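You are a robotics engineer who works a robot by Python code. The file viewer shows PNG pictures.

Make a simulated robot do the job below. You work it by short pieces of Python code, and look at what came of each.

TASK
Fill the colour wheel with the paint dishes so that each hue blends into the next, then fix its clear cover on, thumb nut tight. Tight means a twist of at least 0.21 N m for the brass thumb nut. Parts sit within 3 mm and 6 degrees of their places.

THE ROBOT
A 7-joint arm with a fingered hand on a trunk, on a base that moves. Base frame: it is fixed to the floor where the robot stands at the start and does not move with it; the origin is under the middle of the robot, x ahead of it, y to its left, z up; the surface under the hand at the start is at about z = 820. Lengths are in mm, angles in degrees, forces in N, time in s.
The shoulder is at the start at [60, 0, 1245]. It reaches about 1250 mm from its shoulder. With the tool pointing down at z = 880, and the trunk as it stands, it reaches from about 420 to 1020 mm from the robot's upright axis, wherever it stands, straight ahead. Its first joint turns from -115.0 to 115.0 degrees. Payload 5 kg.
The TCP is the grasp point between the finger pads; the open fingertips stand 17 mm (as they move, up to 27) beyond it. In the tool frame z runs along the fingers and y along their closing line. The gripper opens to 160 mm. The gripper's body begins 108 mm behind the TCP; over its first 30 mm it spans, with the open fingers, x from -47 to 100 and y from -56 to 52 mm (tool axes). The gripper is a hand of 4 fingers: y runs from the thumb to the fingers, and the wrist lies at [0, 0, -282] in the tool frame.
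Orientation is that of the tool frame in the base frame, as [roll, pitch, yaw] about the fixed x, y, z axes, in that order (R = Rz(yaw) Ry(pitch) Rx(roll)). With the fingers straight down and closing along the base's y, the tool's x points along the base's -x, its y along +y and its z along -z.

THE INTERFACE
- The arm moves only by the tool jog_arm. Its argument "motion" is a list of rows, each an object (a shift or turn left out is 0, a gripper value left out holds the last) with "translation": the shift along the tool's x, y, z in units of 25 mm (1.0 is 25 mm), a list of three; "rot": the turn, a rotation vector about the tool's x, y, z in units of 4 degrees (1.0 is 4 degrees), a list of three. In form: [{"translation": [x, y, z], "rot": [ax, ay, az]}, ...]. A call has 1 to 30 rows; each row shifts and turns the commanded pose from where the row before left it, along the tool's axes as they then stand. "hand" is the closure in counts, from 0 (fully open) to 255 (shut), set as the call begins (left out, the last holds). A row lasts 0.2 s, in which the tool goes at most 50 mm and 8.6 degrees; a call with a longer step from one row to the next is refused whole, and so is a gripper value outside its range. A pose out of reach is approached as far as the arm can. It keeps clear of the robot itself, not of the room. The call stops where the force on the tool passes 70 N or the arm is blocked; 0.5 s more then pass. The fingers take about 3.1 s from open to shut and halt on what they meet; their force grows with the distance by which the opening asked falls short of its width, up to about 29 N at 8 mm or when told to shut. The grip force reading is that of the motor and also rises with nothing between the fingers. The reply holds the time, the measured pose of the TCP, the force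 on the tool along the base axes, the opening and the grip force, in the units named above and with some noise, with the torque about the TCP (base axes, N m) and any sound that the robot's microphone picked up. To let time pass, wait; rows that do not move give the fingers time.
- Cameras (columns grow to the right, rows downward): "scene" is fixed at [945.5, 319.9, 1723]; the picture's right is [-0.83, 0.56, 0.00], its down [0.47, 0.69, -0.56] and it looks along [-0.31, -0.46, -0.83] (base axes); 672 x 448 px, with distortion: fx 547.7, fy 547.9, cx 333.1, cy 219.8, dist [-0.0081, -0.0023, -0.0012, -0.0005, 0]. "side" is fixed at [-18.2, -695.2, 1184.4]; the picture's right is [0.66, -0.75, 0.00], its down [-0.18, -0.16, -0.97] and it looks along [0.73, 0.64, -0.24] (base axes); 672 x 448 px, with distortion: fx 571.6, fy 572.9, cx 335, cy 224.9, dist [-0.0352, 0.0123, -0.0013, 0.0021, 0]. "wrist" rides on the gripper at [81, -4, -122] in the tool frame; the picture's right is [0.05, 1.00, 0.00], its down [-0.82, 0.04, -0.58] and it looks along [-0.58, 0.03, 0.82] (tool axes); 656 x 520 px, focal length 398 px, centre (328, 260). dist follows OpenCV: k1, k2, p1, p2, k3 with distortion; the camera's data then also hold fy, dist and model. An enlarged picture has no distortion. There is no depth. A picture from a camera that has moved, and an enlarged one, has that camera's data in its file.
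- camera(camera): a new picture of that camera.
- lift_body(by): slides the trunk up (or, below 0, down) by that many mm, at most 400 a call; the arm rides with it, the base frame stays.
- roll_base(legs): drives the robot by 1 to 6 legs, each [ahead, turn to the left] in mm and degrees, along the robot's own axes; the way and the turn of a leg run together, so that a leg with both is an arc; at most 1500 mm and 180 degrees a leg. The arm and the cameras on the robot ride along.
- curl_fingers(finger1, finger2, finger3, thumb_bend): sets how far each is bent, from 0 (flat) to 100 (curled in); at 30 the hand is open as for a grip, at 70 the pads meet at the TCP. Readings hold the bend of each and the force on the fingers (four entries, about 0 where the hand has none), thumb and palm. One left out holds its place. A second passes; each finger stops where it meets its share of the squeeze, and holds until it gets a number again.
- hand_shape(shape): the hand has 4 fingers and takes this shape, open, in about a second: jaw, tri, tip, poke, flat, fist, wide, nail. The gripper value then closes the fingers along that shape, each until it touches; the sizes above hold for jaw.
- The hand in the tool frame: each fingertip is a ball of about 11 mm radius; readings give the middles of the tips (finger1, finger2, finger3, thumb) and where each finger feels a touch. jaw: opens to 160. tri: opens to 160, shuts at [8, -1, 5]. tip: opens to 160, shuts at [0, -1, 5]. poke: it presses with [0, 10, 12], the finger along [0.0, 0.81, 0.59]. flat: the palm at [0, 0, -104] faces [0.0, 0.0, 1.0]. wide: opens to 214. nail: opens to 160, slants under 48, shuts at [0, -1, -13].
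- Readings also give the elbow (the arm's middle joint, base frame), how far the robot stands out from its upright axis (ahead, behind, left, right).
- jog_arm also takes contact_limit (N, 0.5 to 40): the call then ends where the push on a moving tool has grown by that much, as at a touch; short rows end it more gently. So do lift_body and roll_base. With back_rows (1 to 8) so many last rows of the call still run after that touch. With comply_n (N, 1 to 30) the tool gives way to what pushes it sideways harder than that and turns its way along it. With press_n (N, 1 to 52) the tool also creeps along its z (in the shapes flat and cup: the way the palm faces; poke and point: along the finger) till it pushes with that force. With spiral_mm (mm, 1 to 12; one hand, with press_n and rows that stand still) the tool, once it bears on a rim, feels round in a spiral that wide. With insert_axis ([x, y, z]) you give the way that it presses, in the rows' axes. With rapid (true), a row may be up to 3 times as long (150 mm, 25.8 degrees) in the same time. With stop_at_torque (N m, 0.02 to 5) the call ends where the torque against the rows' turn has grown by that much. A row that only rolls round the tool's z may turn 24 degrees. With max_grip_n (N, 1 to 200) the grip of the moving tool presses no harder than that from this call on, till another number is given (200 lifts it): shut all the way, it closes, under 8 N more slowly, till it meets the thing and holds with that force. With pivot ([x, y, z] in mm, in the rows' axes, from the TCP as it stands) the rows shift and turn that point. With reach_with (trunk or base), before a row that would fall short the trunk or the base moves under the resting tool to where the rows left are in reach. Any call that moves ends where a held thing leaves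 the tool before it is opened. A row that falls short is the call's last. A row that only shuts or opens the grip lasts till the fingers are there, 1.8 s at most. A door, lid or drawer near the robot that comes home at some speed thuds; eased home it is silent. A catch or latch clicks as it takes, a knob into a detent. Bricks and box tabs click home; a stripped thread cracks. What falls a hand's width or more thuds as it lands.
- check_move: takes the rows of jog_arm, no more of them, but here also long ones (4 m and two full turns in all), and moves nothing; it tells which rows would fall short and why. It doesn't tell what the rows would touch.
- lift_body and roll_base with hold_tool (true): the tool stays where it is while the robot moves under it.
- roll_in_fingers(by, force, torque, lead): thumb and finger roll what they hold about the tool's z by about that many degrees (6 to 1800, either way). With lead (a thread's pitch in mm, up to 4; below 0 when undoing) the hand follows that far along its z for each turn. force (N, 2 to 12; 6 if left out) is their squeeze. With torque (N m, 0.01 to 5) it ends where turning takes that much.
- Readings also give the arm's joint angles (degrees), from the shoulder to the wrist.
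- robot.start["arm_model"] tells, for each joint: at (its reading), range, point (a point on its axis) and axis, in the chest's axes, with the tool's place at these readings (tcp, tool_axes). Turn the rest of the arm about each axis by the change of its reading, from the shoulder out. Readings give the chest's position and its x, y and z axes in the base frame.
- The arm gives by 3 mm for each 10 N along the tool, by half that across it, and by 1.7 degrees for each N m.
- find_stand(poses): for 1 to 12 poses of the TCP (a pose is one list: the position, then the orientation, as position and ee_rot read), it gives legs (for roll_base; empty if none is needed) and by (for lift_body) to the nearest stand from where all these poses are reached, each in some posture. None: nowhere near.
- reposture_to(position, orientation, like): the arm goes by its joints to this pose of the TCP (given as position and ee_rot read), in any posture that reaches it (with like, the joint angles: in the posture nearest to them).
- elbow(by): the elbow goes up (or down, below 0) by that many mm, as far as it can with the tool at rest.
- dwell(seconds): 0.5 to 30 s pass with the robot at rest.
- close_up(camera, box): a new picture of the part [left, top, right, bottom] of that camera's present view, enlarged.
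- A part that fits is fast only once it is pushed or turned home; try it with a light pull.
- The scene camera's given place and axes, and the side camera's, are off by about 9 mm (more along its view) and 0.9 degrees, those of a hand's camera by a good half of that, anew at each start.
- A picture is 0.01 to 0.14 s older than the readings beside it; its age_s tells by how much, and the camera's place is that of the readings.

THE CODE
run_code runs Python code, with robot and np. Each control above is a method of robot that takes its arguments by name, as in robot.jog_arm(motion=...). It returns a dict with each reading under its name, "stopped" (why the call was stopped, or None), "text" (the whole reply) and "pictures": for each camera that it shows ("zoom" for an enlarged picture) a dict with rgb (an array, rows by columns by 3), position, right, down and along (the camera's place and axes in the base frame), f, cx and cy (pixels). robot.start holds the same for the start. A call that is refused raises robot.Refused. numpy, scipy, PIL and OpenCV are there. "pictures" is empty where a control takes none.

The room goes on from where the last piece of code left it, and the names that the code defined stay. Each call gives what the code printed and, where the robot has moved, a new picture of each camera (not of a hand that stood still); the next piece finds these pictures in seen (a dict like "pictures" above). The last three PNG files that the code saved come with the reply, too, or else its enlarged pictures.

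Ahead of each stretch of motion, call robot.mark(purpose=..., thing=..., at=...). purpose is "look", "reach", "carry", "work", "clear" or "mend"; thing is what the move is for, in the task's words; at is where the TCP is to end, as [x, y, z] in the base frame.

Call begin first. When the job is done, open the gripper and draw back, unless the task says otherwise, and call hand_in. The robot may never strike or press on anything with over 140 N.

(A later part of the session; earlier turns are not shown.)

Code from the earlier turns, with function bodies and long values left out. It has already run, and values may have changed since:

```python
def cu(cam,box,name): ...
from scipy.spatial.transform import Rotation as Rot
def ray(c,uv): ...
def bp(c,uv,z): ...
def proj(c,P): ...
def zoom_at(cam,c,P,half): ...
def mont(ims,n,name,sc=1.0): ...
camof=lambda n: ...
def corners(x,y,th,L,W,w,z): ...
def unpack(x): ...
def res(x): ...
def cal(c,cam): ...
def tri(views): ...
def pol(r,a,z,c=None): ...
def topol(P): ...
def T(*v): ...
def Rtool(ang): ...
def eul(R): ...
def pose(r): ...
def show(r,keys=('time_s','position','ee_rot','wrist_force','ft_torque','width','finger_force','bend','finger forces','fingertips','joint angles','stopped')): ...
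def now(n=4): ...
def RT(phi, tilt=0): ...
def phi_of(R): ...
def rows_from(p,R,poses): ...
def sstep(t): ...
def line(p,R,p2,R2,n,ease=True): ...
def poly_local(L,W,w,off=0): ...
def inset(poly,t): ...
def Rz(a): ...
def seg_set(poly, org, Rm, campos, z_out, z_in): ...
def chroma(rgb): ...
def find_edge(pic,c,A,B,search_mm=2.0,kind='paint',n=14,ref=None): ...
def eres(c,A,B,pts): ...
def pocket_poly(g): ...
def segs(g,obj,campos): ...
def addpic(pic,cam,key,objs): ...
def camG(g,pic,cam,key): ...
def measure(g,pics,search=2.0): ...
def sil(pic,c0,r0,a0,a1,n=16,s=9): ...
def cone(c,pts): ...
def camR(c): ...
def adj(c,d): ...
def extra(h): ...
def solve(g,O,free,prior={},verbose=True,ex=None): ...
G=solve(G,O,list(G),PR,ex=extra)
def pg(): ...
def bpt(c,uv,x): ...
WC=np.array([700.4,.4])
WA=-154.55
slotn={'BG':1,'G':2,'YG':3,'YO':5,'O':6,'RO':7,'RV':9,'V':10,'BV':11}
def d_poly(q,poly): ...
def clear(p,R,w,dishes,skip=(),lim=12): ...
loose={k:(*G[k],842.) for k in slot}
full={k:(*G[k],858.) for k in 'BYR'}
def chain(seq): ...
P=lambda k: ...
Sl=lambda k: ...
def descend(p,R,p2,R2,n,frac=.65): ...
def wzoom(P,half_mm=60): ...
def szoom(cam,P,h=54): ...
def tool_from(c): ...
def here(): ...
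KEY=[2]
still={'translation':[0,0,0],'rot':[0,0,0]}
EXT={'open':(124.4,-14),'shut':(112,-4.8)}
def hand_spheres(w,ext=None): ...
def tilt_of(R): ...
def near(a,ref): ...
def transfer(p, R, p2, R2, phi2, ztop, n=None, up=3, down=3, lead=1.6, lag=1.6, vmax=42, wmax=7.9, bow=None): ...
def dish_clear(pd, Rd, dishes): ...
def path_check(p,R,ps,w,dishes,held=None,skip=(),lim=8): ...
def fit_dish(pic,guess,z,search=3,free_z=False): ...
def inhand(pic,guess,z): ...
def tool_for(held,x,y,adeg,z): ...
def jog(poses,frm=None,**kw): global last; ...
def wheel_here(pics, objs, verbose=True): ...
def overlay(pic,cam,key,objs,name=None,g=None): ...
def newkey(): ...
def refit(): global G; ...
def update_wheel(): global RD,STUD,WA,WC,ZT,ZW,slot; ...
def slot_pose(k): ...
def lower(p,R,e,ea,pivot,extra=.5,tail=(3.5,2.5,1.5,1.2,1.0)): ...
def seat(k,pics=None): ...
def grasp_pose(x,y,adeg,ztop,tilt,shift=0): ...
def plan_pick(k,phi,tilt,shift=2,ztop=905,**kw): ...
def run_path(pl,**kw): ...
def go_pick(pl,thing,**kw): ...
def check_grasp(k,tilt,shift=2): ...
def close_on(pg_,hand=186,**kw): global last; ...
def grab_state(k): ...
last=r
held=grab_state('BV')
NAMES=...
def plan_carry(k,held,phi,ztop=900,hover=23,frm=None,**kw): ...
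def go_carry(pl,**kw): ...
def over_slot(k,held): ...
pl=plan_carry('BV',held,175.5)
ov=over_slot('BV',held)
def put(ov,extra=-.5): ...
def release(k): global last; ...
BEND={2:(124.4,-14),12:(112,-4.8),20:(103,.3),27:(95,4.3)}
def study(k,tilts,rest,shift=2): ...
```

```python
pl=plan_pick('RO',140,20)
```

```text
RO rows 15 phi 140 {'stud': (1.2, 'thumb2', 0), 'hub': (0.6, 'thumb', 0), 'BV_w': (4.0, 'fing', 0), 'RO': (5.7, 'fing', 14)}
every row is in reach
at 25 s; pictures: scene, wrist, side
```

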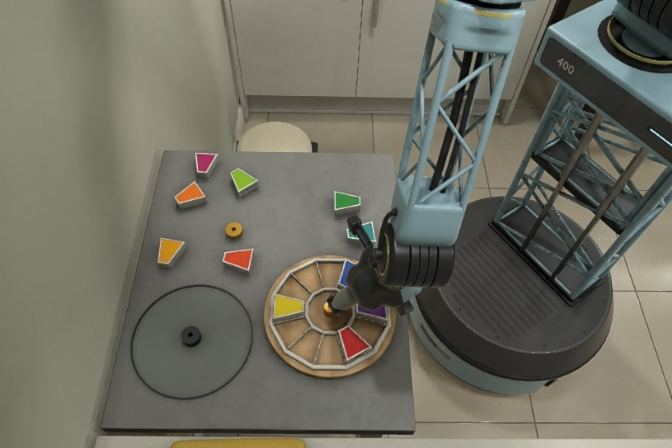

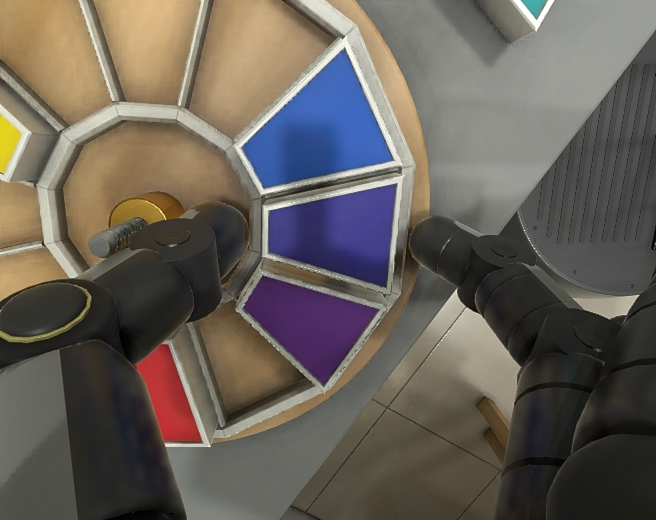

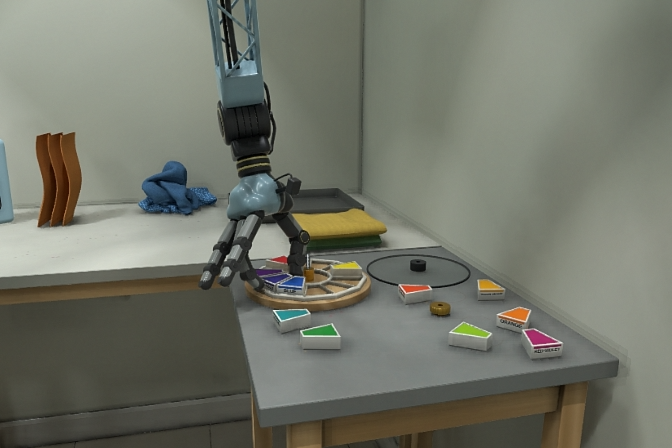

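```python
_plan_pick=plan_pick
def plan_pick(k,phi,tilt,shift=2,ztop=905,nudge=2.0,**kw):
    p,R=here(); pg_,Rg=grasp_pose(*G[k][:2],np.degrees(G[k][2]),ZT,tilt,shift)
    kw.setdefault('up',4); kw.setdefault('down',5); kw.setdefault('lead',2.0); kw.setdefault('lag',2.8)
    ps,ph=transfer(p+nudge*np.r_[R[:2,1],0],R,pg_,Rg,phi,ztop,**kw)
    print(k,'rows',len(ps),'phi',round(ph),path_check(*ps[0],ps[1:],63.5,{**loose,**full}))
    return dict(k=k,p=p,R=R,ps=ps,ph=ph)
pl=plan_pick('RO',140,20)
r=go_pick(pl,'red-orange paint dish')
pg_,Rg,d,z=check_grasp('RO',20); b=szoom('scene',np.r_[d[:2]+[-40,30],845],70); print(r['position'],r['fingertips'],r.get('touch'))
```

```text
RO rows 15 phi 140 {'hub': (7.9, 'thumb', 0), 'stud': (4.9, 'thumb2', 0), 'RO': (5.7, 'fing', 13)}
t 28.8 pos [ 779.75 -183.98  843.95] err [-0.87  2.03 -0.05] roterr [-0.38  0.14 -0.18] F [0.2, -0.8, -0.3] w 62.8 gf 0.0 bend [1.0, 55.0, 2.0, 54.0] ff [0.0, 0.1, 0.1, 0.0, 0.0, 0.1] stop None
[46.2, 63.7, 36.1, 92.9, -26.6, 28.2, -145.0] [397.3, -316.9, 1436.3]
n 4 rms 0.11 med 0.06
dish [0.76 0.79] -0.1 -0.18 needed shift [ 1.62 -1.24 -0.13] rot [ 0.38 -0.14  0.09]
[779.5, -182.9, 843.7] [[30.2, 125.2, -15.2], [-0.2, 42.4, 5.9], [-30.0, 123.9, -14.6], [-0.1, -44.2, 3.9]] None
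at 29 s; pictures: scene, wrist, side, 188_zoom.png, 189_zoom.png
```

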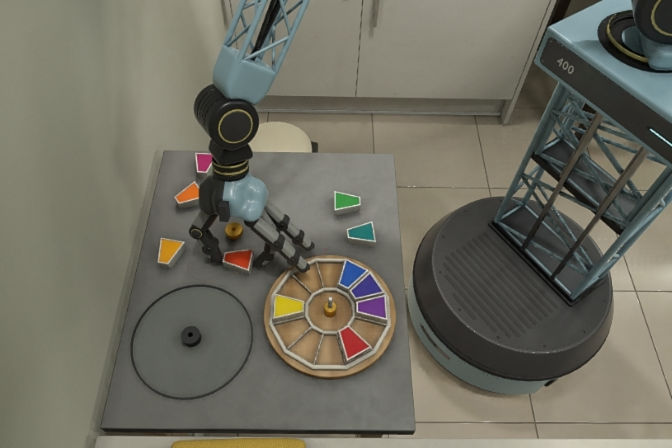

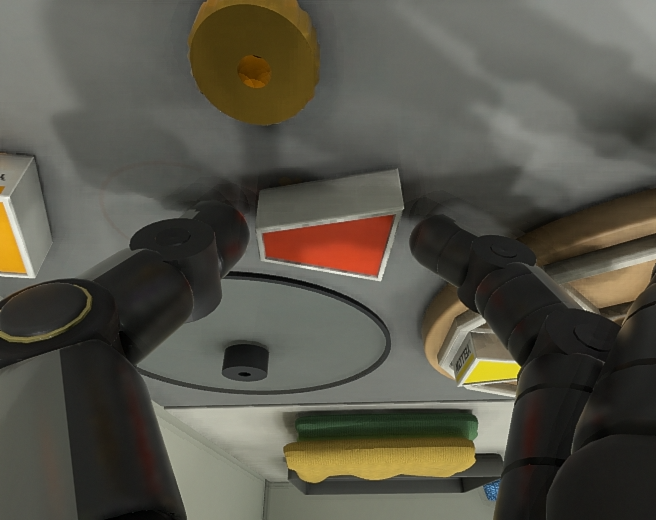

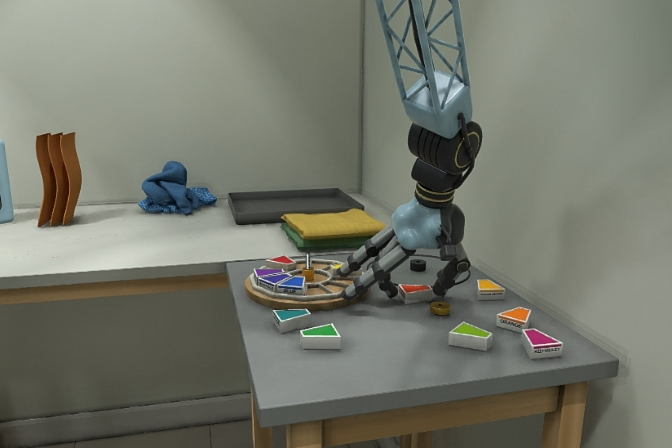

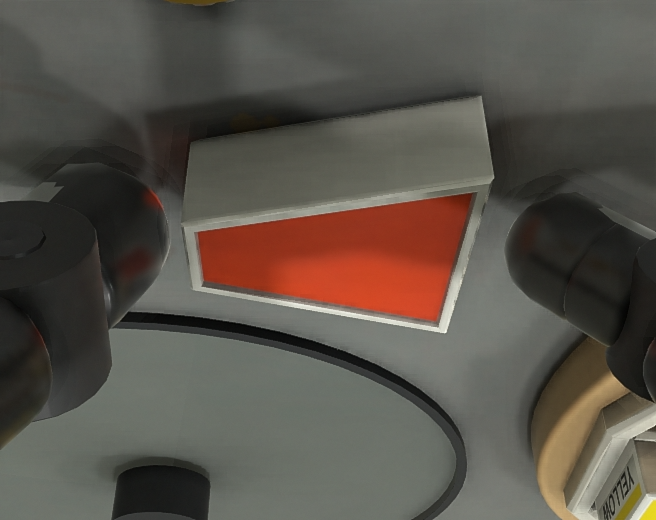

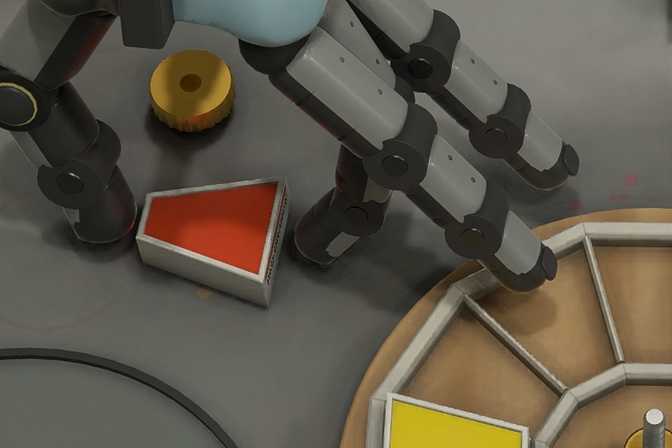

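```python
def held_pred(d,z):
    p,R=here(); h=R.T@(np.r_[d[:2],z]-p); y=np.r_[R[:2,1],0]; y/=np.linalg.norm(y); pd=np.r_[d[:2],z]+y*(-.4-h[1]); return R.T@(pd-p),R.T@Rz(d[2])
def grip_carry(pl):
    global last
    k=pl['k']; robot.mark(purpose='carry',thing=NAMES[k]+' paint dish',at=list(pl['end']))
    pl=dict(pl); pl['ps']=[(pl['p'],pl['R'])]+pl['ps']
    r=run_path(pl,hand=255,max_grip_n=12); loose.pop(k,None); return r
def rows_from(p,R,poses):
    rows=[]
    for p2,R2 in poses:
        t=R.T@(p2-p)/25; w=np.degrees(Rot.from_matrix(R.T@R2).as_rotvec())/4
        rows.append({'translation':[round(float(v),5)+0. for v in t],'rot':[round(float(v),5)+0. for v in w]}); p,R=p2,R2
    return rows
held=held_pred(d,z); print(held[0])
pl=plan_carry('RO',held,55.5)
```

```text
[-3.06 -0.4   3.11]
RO rows 17 phi 55 start {'board': (3.7, 'ext-30'), 'ring': (-4.3, 'ext-30'), 'table': (-0.4, 'ext30')} path {'stud': (-4.0, 'ext30', 6), 'd_R': (4.4, 15)} seat {'R': (2.8, 'thumb')}
every row is in reach
at 29 s; pictures: scene, wrist, side
```

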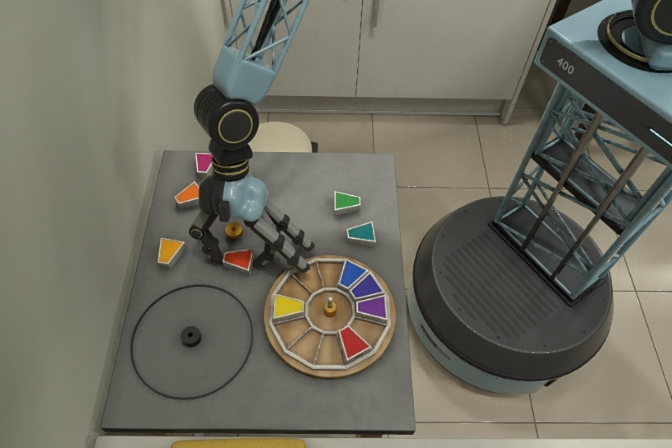

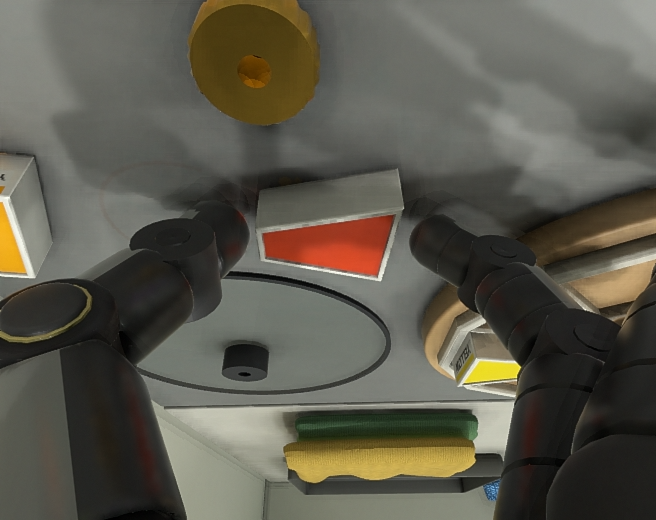

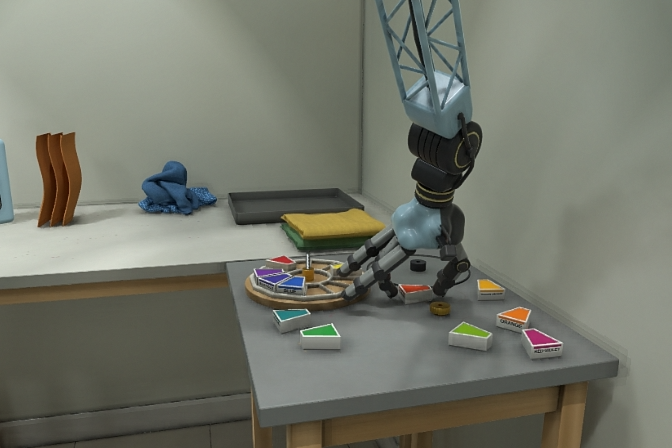

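```python
pl=plan_carry('RO',held,55.5,ztop=920,down=4,lag=1.6)
r=grip_carry(pl); ov=over_slot('RO',held)
```

```text
RO rows 17 phi 55 start {'board': (3.7, 'ext-30'), 'ring': (-4.3, 'ext-30'), 'table': (-0.4, 'ext30')} path {'d_R': (4.4, 15)} seat {'R': (2.8, 'thumb')}
every row is in reach

t 33.7 pos [733.6   58.56 883.24] err [-3.11 -1.11  0.  ] roterr [ 0.35 -0.04  0.13] F [-0.4, 0.0, -1.1] w 47.3 gf 12.1 bend [15.0, 59.0, 24.0, 58.0] ff [0.0, 11.2, 0.1, 0.0, 11.3, 0.0] stop None
[-23.8, 47.7, -17.0, 112.0, -7.7, 7.1, -34.1] [427.0, 148.0, 1549.1]
n 4 rms 0.61 med 0.46
in-hand change [-0.04  0.16  0.39]
n 16 rms 1.09 med 0.29
[(1, 1), (2, 0), (2, 1), (9, 1), (9, 2), (9, 3), ('B', 2), ('R', 0), ('R', 1), ('R', 2), ('R', 3), ('V_w', 1), ('V_w', 2), ('V_w', 3), ('BV_w', 2), ('BV_w', 3)]
true-minus-reported tcp [ 1.18 -0.4   0.41] rot [-0.17 -0.07  0.01]
wrist says e [  1.69   1.45 -23.05] 0.36
at 34 s; pictures: scene, wrist, side, a.png
```

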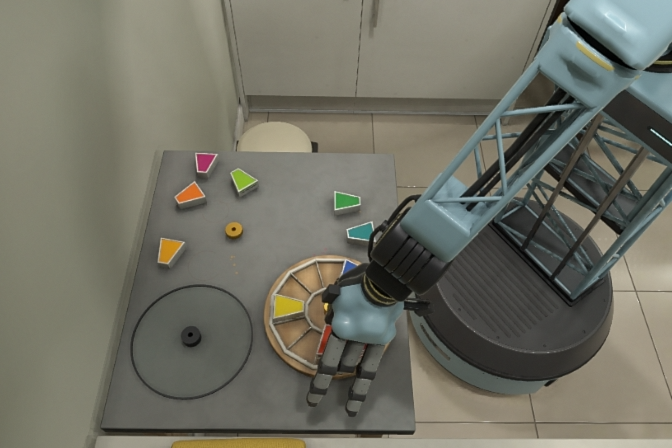

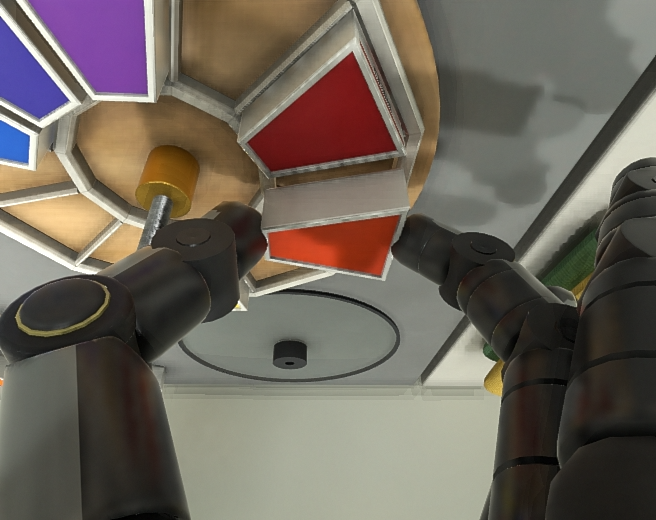

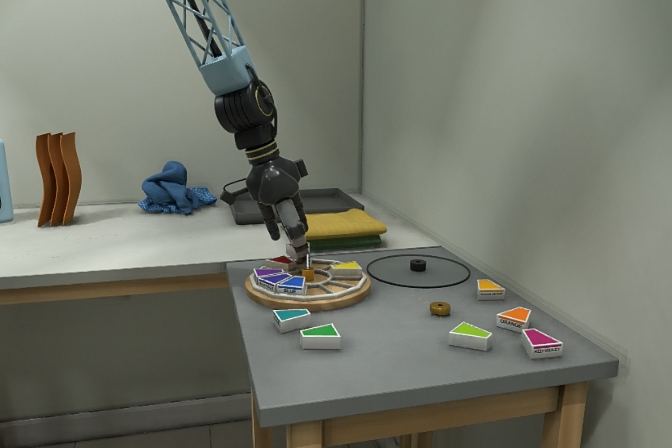

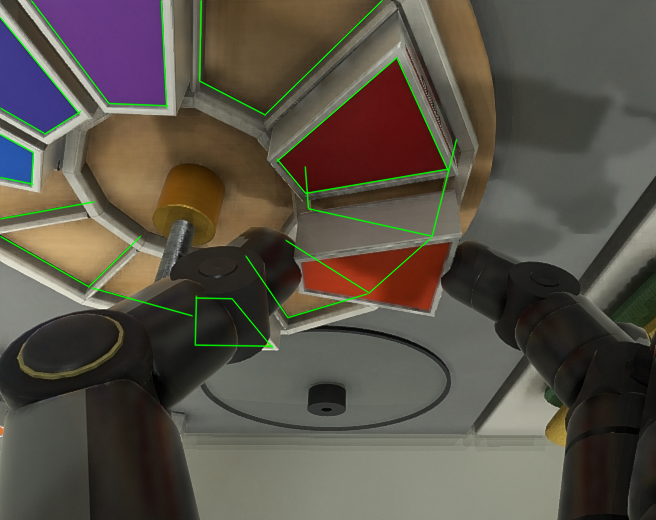

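```python
print(r['fingertips'],r['touch'])
left=put(ov)
if left<4.5: release('RO')
```

```text
[[29.6, 107.1, -0.7], [0.1, 32.5, 5.7], [-30.4, 97.8, 3.9], [-0.1, -36.6, 3.8]] [None, [0.3, 25.4, 6.2], None, [0.1, -26.3, 4.4]]
t 35.5 pos [736.52  60.05 862.32] err [1.25 0.06 1.63] roterr [ 0.04 -0.07  0.23] F [1.6, 0.2, -0.1] w 47.3 gf 12.3 bend [15.0, 59.0, 24.0, 58.0] ff [0.0, 13.0, 0.0, 0.0, 10.9, 0.0] stop None
[None, [1.0, 26.7, 7.8], None, [-0.8, -25.3, 4.1]]
above floor by 2.1
{'time_s': 37.3, 'wrist_force': [-0.2, 0.1, -0.7], 'width': 63.3, 'bend': [2.0, 54.0, 5.0, 54.0], 'finger forces': [0.1, 0.0, 0.0, 0.0, 0.0, 0.0], 'stopped': None}
n 14 rms 1.0 med 0.45
n 4 rms 0.08 med 0.07
RO seat [ 0.14 -0.19 -0.24] 0.2
at 37 s; pictures: scene, wrist, side, 211_zoom.png, 212_zoom.png, 216_zoom.png
```

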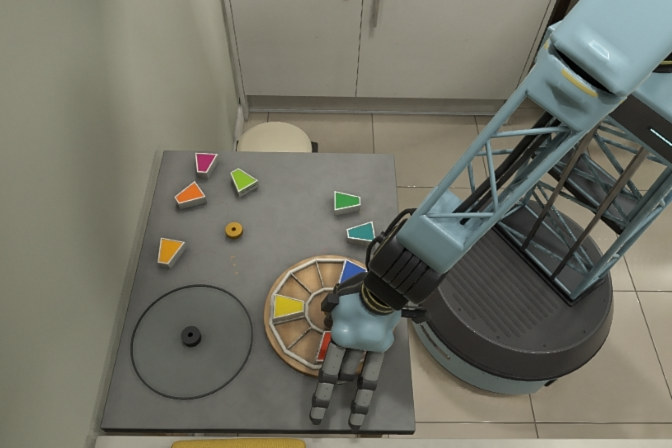

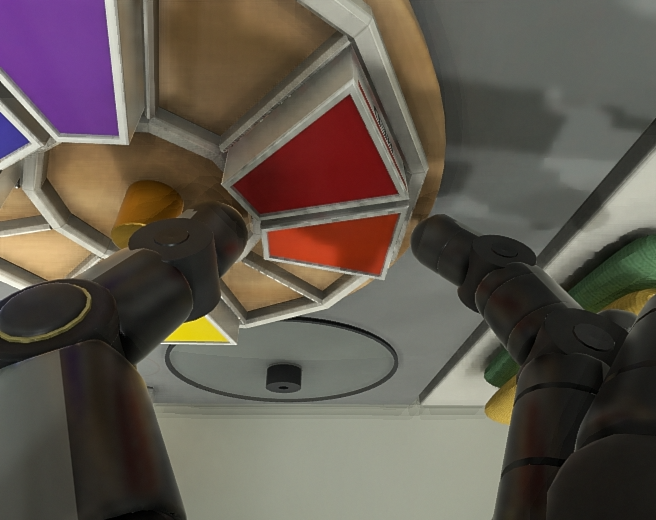

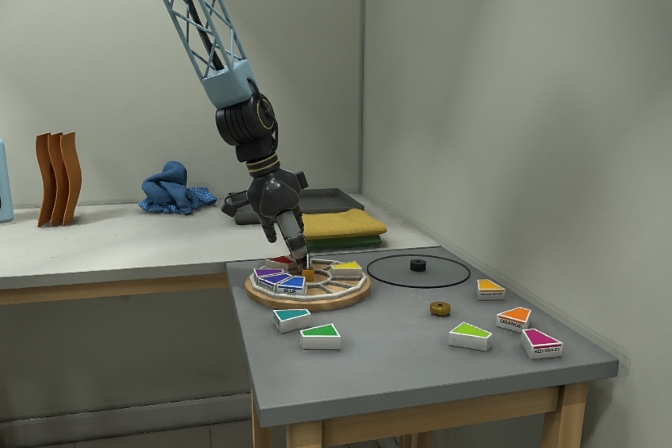

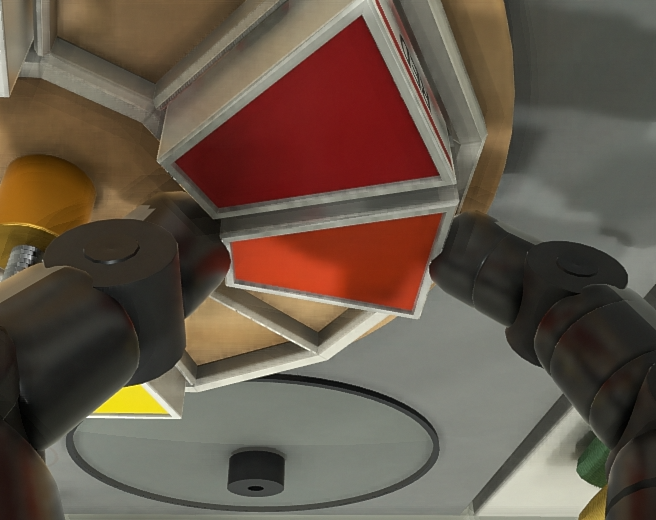

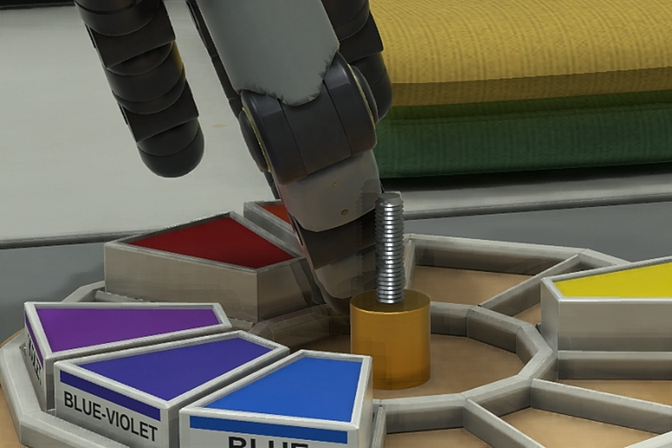

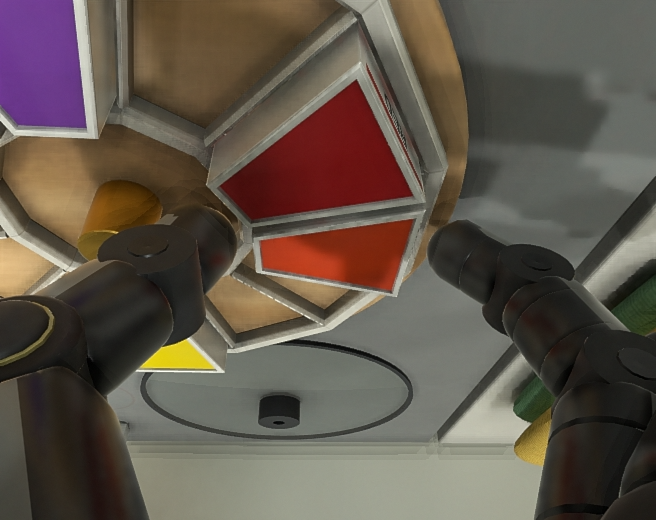

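```python
def plan_pick(k,phi,tilt,shift=2,ztop=915,nudge=2.0,**kw):
    p,R=here(); pg_,Rg=grasp_pose(*G[k][:2],np.degrees(G[k][2]),ZT,tilt,shift)
    kw.setdefault('up',4); kw.setdefault('down',5); kw.setdefault('lead',2.2); kw.setdefault('lag',2.8)
    ps,ph=transfer(p+nudge*np.r_[R[:2,1],0],R,pg_,Rg,phi,ztop,**kw)
    w=path_check(*ps[0],ps[1:],63.5,{**loose,**full}); t=robot.check_move(motion=rows_from(p,R,ps[:30]))['text'].split('fingertips at')[0]
    print(k,'rows',len(ps),'phi',round(ph),w,t)
    return dict(k=k,p=p,R=R,ps=ps,ph=ph,ok=all(v[0]>3 for v in w.values()) and t.startswith('every'))
def plan_carry(k,held,phi,ztop=915,hover=23,**kw):
    p,R=here(); x,y,ad,z=slot_pose(k); p2,R2=tool_for(held,x,y,ad,z+hover)
    kw.setdefault('up',4); kw.setdefault('down',4); kw.setdefault('lead',1.8); kw.setdefault('lag',1.6)
    ps,ph=transfer(p,R,p2,R2,phi,ztop,**kw); ds={a:b for a,b in {**loose,**full}.items() if a!=k}
    w=path_check(*ps[0],ps[1:],48,ds,held); t=robot.check_move(motion=rows_from(p,R,ps[:30]))['text'].split('fingertips at')[0]
    print(k,'rows',len(ps),'phi',round(ph),'start',clear(p,R,48,ds,(),6),'path',w,'seat',clear(*tool_for(held,x,y,ad,z+2),48,ds,(),6),t)
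    return dict(k=k,p=p,R=R,ps=ps,ph=ph,end=tool_for(held,x,y,ad,z)[0],ok=all(v[0]>2.5 for v in w.values()) and t.startswith('every'))
pl=plan_pick('YG',94,-20)
if pl['ok']:
    r=go_pick(pl,'yellow-green paint dish'); pg_,Rg,d,z=check_grasp('YG',-20); print(r.get('touch'))
    held=held_pred(d,z); pl=plan_carry('YG',held,-64.5)
```

```text
YG rows 18 phi 94 {'YG': (5.8, 'fing', 16)} every row is in reach

t 41.3 pos [ 689.89 -346.22  844.21] err [-0.09 -2.52  0.21] roterr [-0.03  0.02 -0.24] F [-0.2, 0.2, 1.0] w 63.4 gf 0.1 bend [1.0, 54.0, 1.0, 54.0] ff [0.0, 0.1, 0.0, 0.0, 0.0, 0.0] stop None
[24.7, 63.9, -1.2, 74.9, -8.4, 59.5, -114.2] [483.3, -197.3, 1427.4]
n 4 rms 0.07 med 0.05
dish [-0.24 -0.6 ] -0.1 -0.18 needed shift [-0.15  1.91 -0.4 ] rot [ 0.03 -0.02  0.17]
None
YG rows 26 phi -65 start {'table': (-0.2, 'ext-30')} path {'d_Y': (4.8, 24)} seat {} every row is in reach
at 41 s; pictures: scene, wrist, side, 223_zoom.png
```

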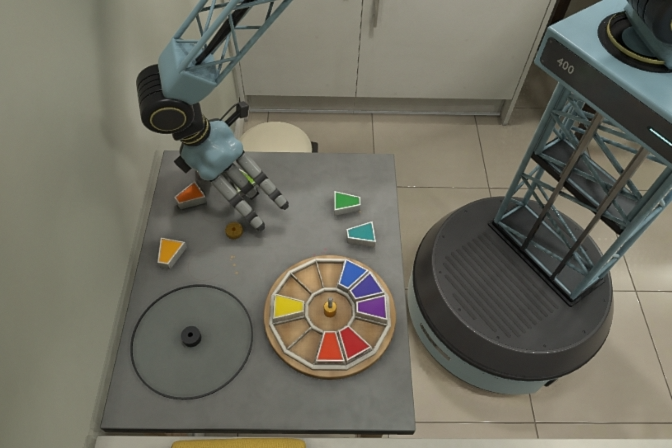

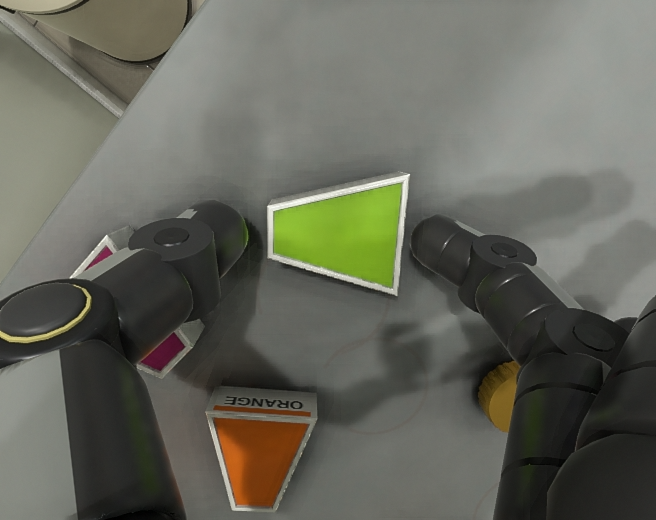

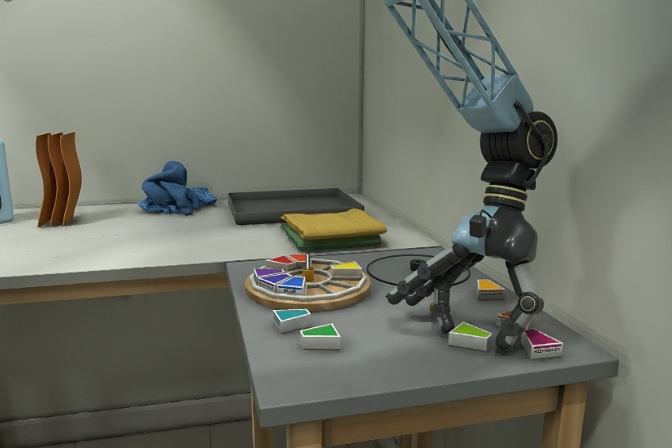

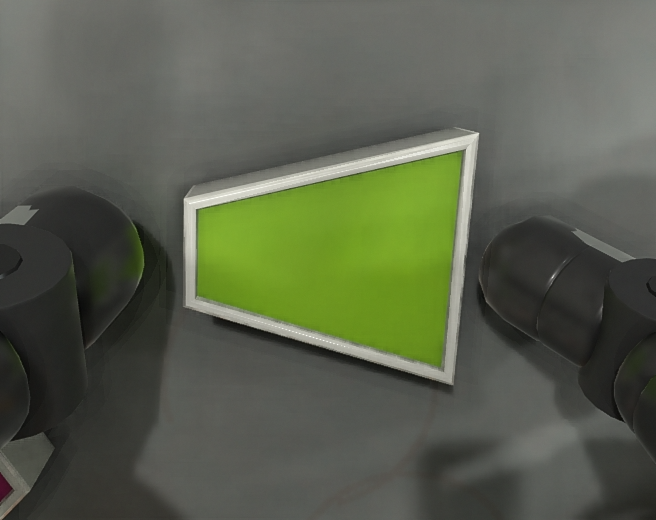

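```python
r=grip_carry(pl); print(r['touch']); ov=over_slot('YG',held)
```

```text
t 48.1 pos [727.55 -64.78 883.31] err [ 0.55  2.38 -0.2 ] roterr [ 0.26 -0.23  0.48] F [-0.1, -0.5, 0.0] w 45.7 gf 11.6 bend [27.0, 59.0, 27.0, 58.0] ff [0.1, 11.1, 0.0, 0.0, 11.1, 0.0] stop None
[12.3, 45.4, 2.6, 114.4, 70.9, 9.5, -16.1] [436.9, -81.4, 1567.1]
[None, [0.3, 26.0, 5.3], None, [-0.2, -26.1, 3.9]]
n 4 rms 0.09 med 0.08
in-hand change [-0.02  0.07  0.11]
n 21 rms 2.17 med 0.73
[(1, 0), (1, 3), (2, 0), (3, 2), (5, 0), (5, 1), (6, 1), (9, 1), ('B', 0), ('B', 1), ('Y', 0), ('Y', 1), ('Y', 2), ('Y', 3), ('R', 2), ('R', 3), ('V_w', 2), ('V_w', 3), ('RO_w', 1), ('RO_w', 2), ('RO_w', 3)]
true-minus-reported tcp [-0.37 -2.88  0.75] rot [-0.14  0.04 -0.02]
fixed cams say e [ -0.17   0.46 -23.67] -0.5 [('si', 0), ('si', 1), ('si', 2), ('si', 3), ('sc', 0), ('sc', 1), ('sc', 2), ('sc', 3)]
wrist says e [ -0.22   0.52 -23.46] -0.33
at 48 s; pictures: scene, wrist, side, a.png
```

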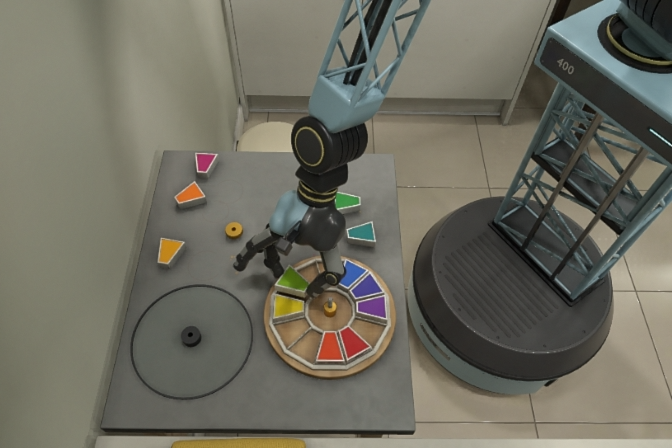

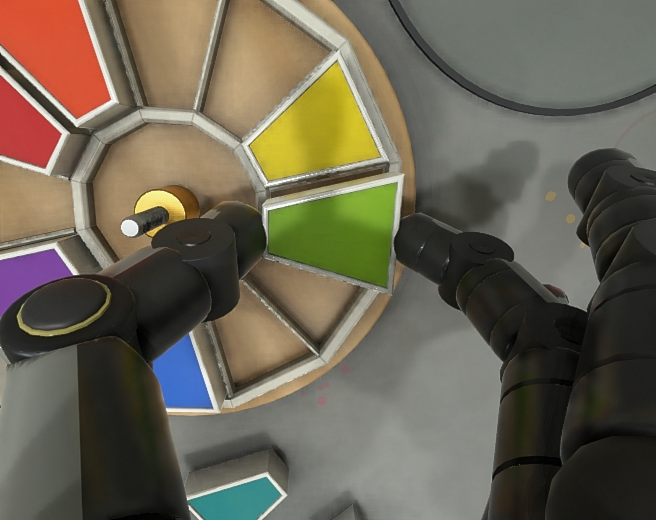

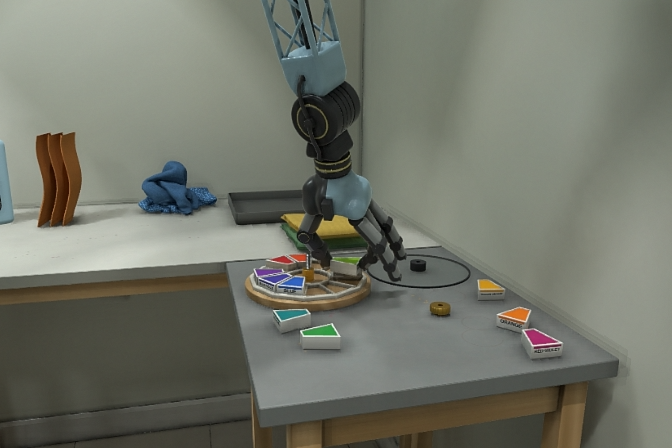

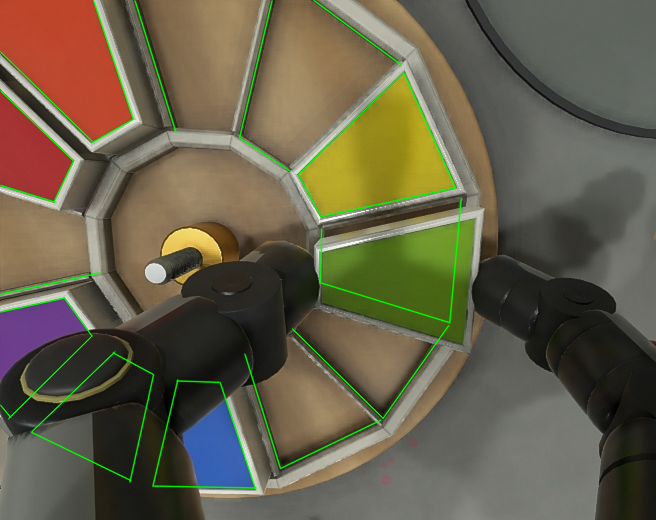

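```python
left=put(ov)
if left<4.5: release('YG')
refit(); pg()
```

```text
t 50.5 pos [726.37 -63.8  863.46] err [-0.95  0.43  3.11] roterr [-0.03 -0.13 -0.22] F [1.3, -0.5, -0.2] w 45.6 gf 12.1 bend [27.0, 58.0, 27.0, 58.0] ff [0.1, 12.2, 0.1, 0.1, 10.9, 0.0] stop stopped in row 8: the force on the tool changed by as much as was asked; the commanded pose now lies on the row's line, as far along as the tool got
[None, [-1.3, 26.4, 7.7], None, [0.4, -25.5, 3.6]]
above floor by 3.6
{'time_s': 52.1, 'wrist_force': [0.0, -0.8, -0.5], 'width': 62.9, 'bend': [2.0, 54.0, 3.0, 54.0], 'finger forces': [0.1, 0.0, 0.1, 0.0, 0.0, 0.0], 'stopped': None}
n 12 rms 1.49 med 1.0
n 4 rms 0.13 med 0.11
YG seat [-0.14  0.32  0.45] -0.1
n 322 rms 1.24 med 0.47
scene [12.24  2.47 -0.83  0.13  0.89 -0.65] 
side [ 3.08 -3.86 -3.49  0.16 -0.01 -0.11] 
wrist [-2.27  1.02 -3.7   0.15  0.51 -0.2 ] 
paint [46.99 41.33 16.13  1.09] 
zt [842.15] 
zw [858.31] 
wheel [699.1   -0.23  -2.69 836.64] -154.23
pocket [43.79 98.6   0.53] 
RV [ 730.96 -421.81   -2.22] -127.31
YG [ 686.6  -343.76    1.65] 94.35
O [ 794.44 -364.9    -3.13] -179.52
YO [ 883.82 -266.14   -2.36] -135.37
RO [ 783.41 -182.37    2.44] 139.88
V [ 652.54 -224.25    2.1 ] 120.11
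BV [ 515.03 -268.14    2.44] 140.08
G [ 538.1 -178.1   -0.6] -34.38
BG [ 559.88 -102.39    2.65] 151.67
B [635.72 -31.13  -2.69] -154.32
Y [758.27 -40.31  -0.6 ] -34.27
R [704.95  70.39   1.5 ] 85.74
('pose', 0) [-0.84 -0.79  0.04  0.   -0.08 -0.06] 
('pose', 1) [-0.08  0.05 -0.95  0.07 -0.05  0.  ] 
tipT [ -0.31 -47.8    4.44  12.61] 
tipF [-0.2  42.77  6.07 10.8 ] 
('pose', 2) [-0.23 -0.46 -0.83  0.   -0.01 -0.  ] 
('pose', 3) [-0.27  0.39  1.03 -0.03 -0.04  0.09] 
('pose', 4) [-0. -0. -0.  0. -0.  0.] 
('pose', 5) [ 0.25 -0.36  0.4  -0.   -0.02  0.09] 
V_w [640.71  39.72   2.54] 145.82
('pose', 6) [ 0.22  0.67 -0.   -0.03  0.04 -0.04] 
('pose', 7) [ 0. -0. -0.  0.  0. -0.] 
('pose', 8) [ 0.98 -0.13  0.55  0.06  0.05  0.02] 
BV_w [628.98   4.21   3.07] 175.69
('pose', 9) [ 0.13  0.13 -0.29  0.02 -0.04 -0.09] 
('pose', 10) [ 0. -0.  0. -0.  0. -0.] 
('pose', 11) [-1.65 -0.12  0.55  0.07  0.02 -0.03] 
RO_w [739.19  58.02   0.98] 55.95
('pose', 12) [ 0.42  1.02 -0.57 -0.04  0.04 -0.01] 
('pose', 13) [ 0. -0. -0. -0.  0.  0.] 
('pose', 14) [ 0.13 -0.04 -0.09 -0.27  0.38  0.03] 
YG_w [55405.06 40088.29 65303.42] 3741610.35
at 52 s; pictures: scene, wrist, side, 242_zoom.png, 243_zoom.png, 247_zoom.png
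```

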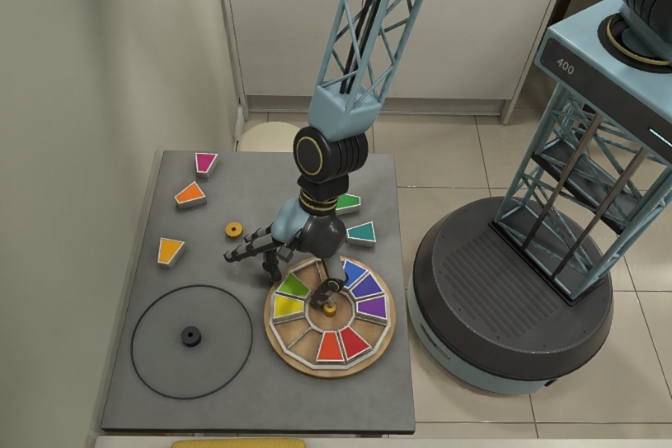

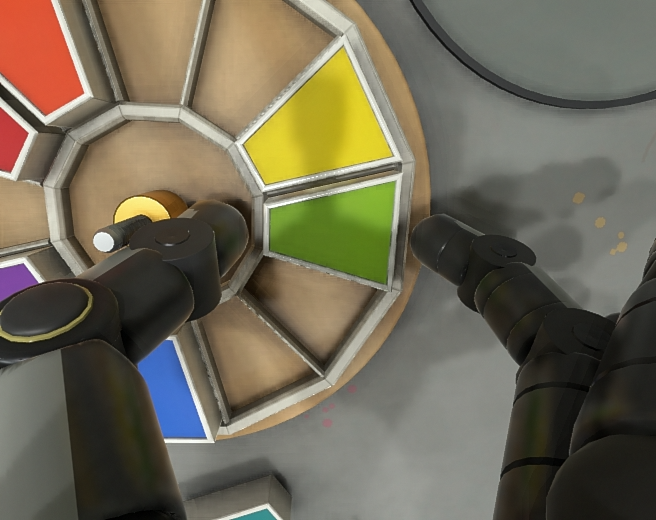

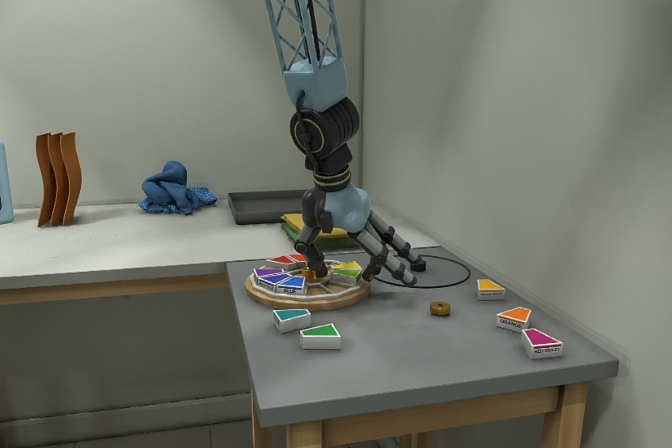

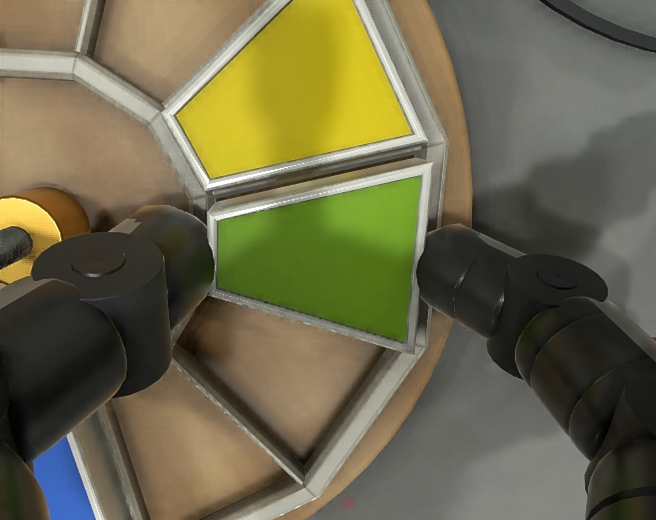

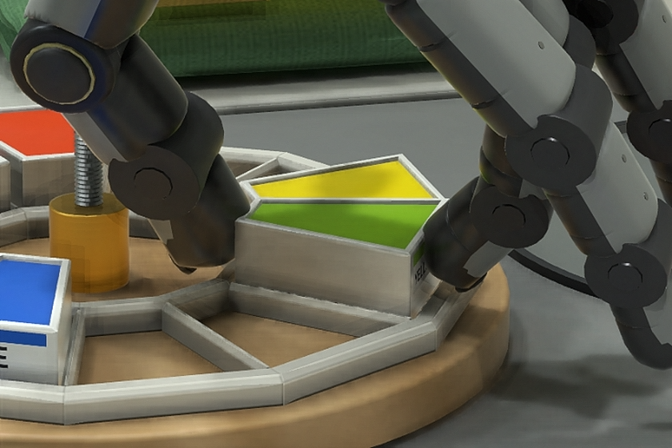

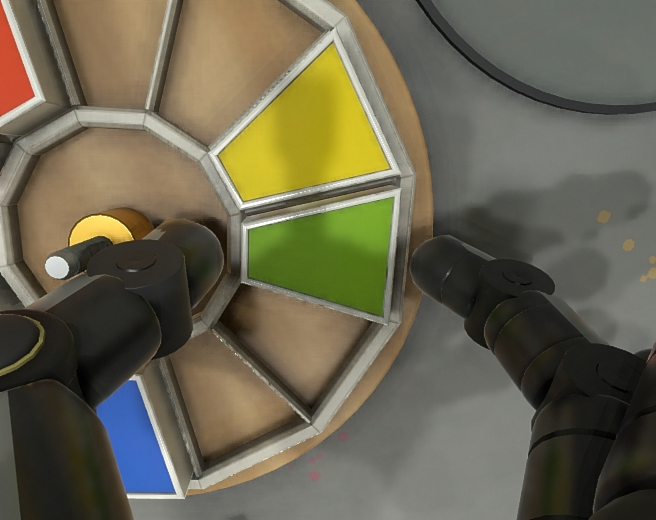

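```python
update_wheel(); x,y,ad,z=slot_pose('YG'); G['YG_w']=np.array([x,y,np.radians(ad)])
def survey(keys=None):
    keys=keys or [q for q in full]; out={}
    ps_=szoom('scene',np.r_[WC,850],75); pd_=szoom('side',np.r_[WC,850],65)
    for k in keys:
        n={'B':0,'Y':4,'R':8}.get(k) if k in 'BYR' and len(k)==1 else slotn[k[:-2]]
        ad=WA+30*n; x,y,z=pol(RD,ad,ZW,WC); g=dict(G); g['t_w']=np.array([x,y,np.radians(ad)]); g['zw']=np.array([z]); g0=g['t_w'].copy()
        for s in(2.5,1.5):
            O=measure(g,[(ps_,'scene',None,['t_w']),(pd_,'side',None,['t_w'])],s)
            if len(O)>=3: g=solve(g,O,['t_w','zw'],{'t_w':(g0,np.array([4,4,.1])),'zw':(np.array([z]),np.array([2.]))},verbose=False)
        print(k,len(O),g['t_w'][:2]-[x,y],round(np.degrees(g['t_w'][2])-ad,1),g['zw']-z)
survey()
pl=plan_pick('G',-34.4,-20)
if pl['ok']:
    r=go_pick(pl,'green paint dish'); pg_,Rg,d,z=check_grasp('G',-20); print(r.get('touch'))
    held=held_pred(d,z); pl=plan_carry('G',held,-94.3,ztop=900)
```

```text
B 7 [0.26 0.06] -0.2 [-0.02]
Y 8 [ 0.22 -0.04] -0.0 [0.02]
R 8 [0.31 0.07] -0.1 [0.04]
V_w 8 [-0.04  0.29] 0.2 [-0.07]
BV_w 8 [ 0.41 -0.37] -0.1 [-0.12]
RO_w 6 [-0.06  0.01] 0.2 [-0.04]
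YG_w 8 [-0.19  0.24] -0.1 [-0.13]
G rows 13 phi -34 {'stud': (5.5, 'thumb', 0), 'G': (5.9, 'thumb', 11)} every row is in reach

t 55.1 pos [ 537.25 -182.88  843.7 ] err [ 1.16 -1.54 -0.23] roterr [-0.12  0.06 -0.16] F [0.5, 0.5, -1.0] w 62.9 gf 0.1 bend [2.0, 54.0, 2.0, 54.0] ff [0.0, 0.0, 0.0, 0.0, 0.0, 0.0] stop None
[42.8, 46.9, 12.4, 126.7, 63.1, 11.9, -62.7] [356.9, -261.3, 1555.6]
n 4 rms 0.1 med 0.08
dish [1.05 0.91] -0.1 -0.62 needed shift [-0.11  2.45 -0.39] rot [ 0.12 -0.06  0.1 ]
None
G rows 14 phi -94 start {'table': (-0.5, 'ext-30')} path {'d_YG_w': (4.5, 12)} seat {} every row is in reach
at 55 s; pictures: scene, wrist, side, 249_zoom.png, 250_zoom.png, 256_zoom.png
```

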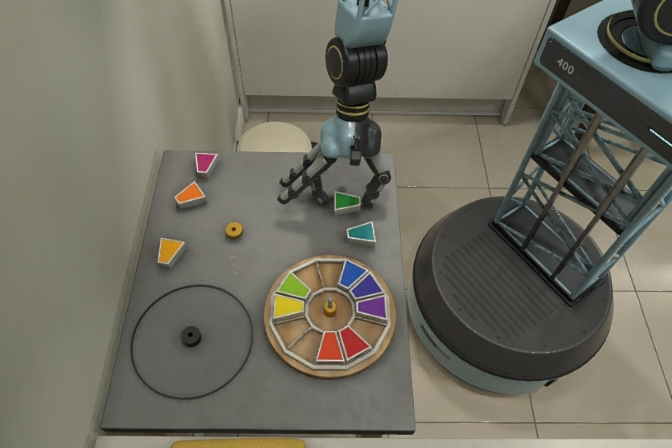

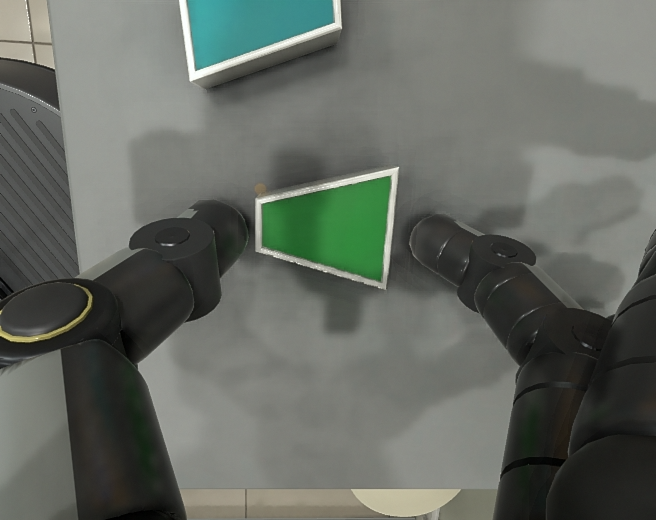

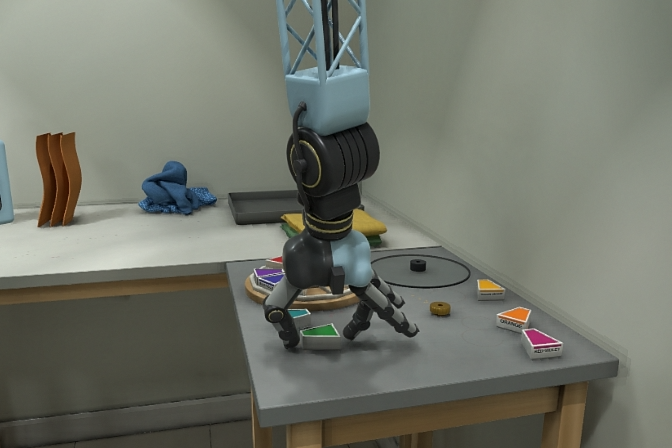

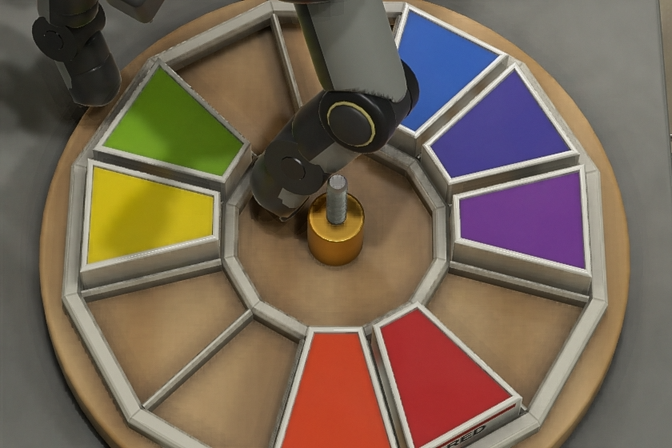

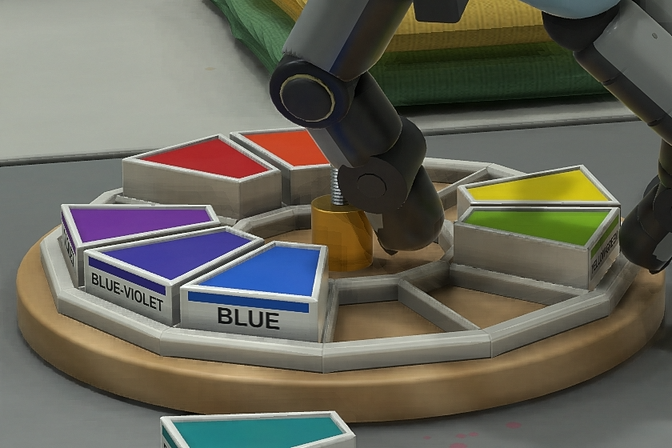

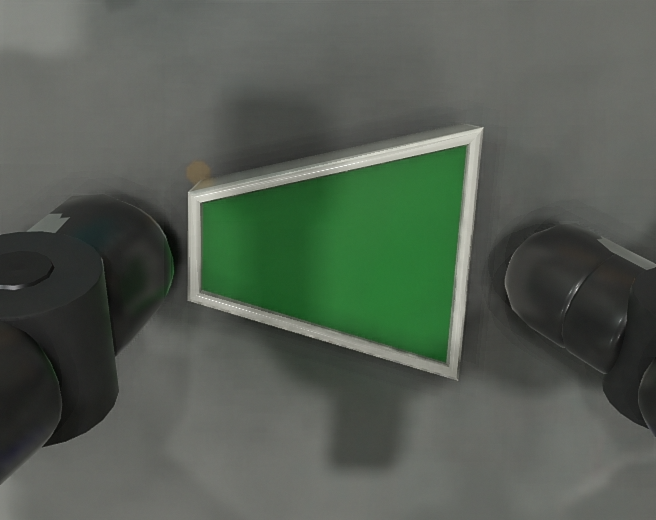

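```python
r=grip_carry(pl); print(r['touch']); ov=over_slot('G',held)
```

```text
t 59.7 pos [688.95 -70.31 885.61] err [0.59 0.64 2.12] roterr [-0.16 -0.18  0.08] F [-0.2, 0.5, -0.6] w 46.7 gf 11.3 bend [26.0, 59.0, 27.0, 58.0] ff [0.0, 11.4, 0.1, 0.1, 11.4, 0.0] stop None
[42.1, 54.0, 43.7, 121.8, 73.8, -31.8, -2.4] [395.9, -263.8, 1510.3]
[None, [-0.1, 24.6, 5.4], None, [0.1, -25.8, 3.6]]
n 3 rms 0.18 med 0.05
in-hand change [0.3  0.76 0.06]
n 18 rms 1.18 med 0.7
[(1, 3), (5, 1), (6, 1), ('B', 0), ('B', 1), ('B', 3), ('Y', 1), ('Y', 2), ('Y', 3), ('R', 2), ('BV_w', 0), ('BV_w', 1), ('RO_w', 2), ('RO_w', 3), ('YG_w', 0), ('YG_w', 1), ('YG_w', 2), ('YG_w', 3)]
true-minus-reported tcp [-1.39  0.3  -0.57] rot [-0.05  0.09  0.01]
fixed cams say e [  0.55  -0.37 -24.66] -0.5 [('si', 2), ('si', 3), ('sc', 0), ('sc', 1), ('sc', 2), ('sc', 3)]
wrist says e [  0.55  -0.16 -24.64] -0.57
at 60 s; pictures: scene, wrist, side, a.png
```

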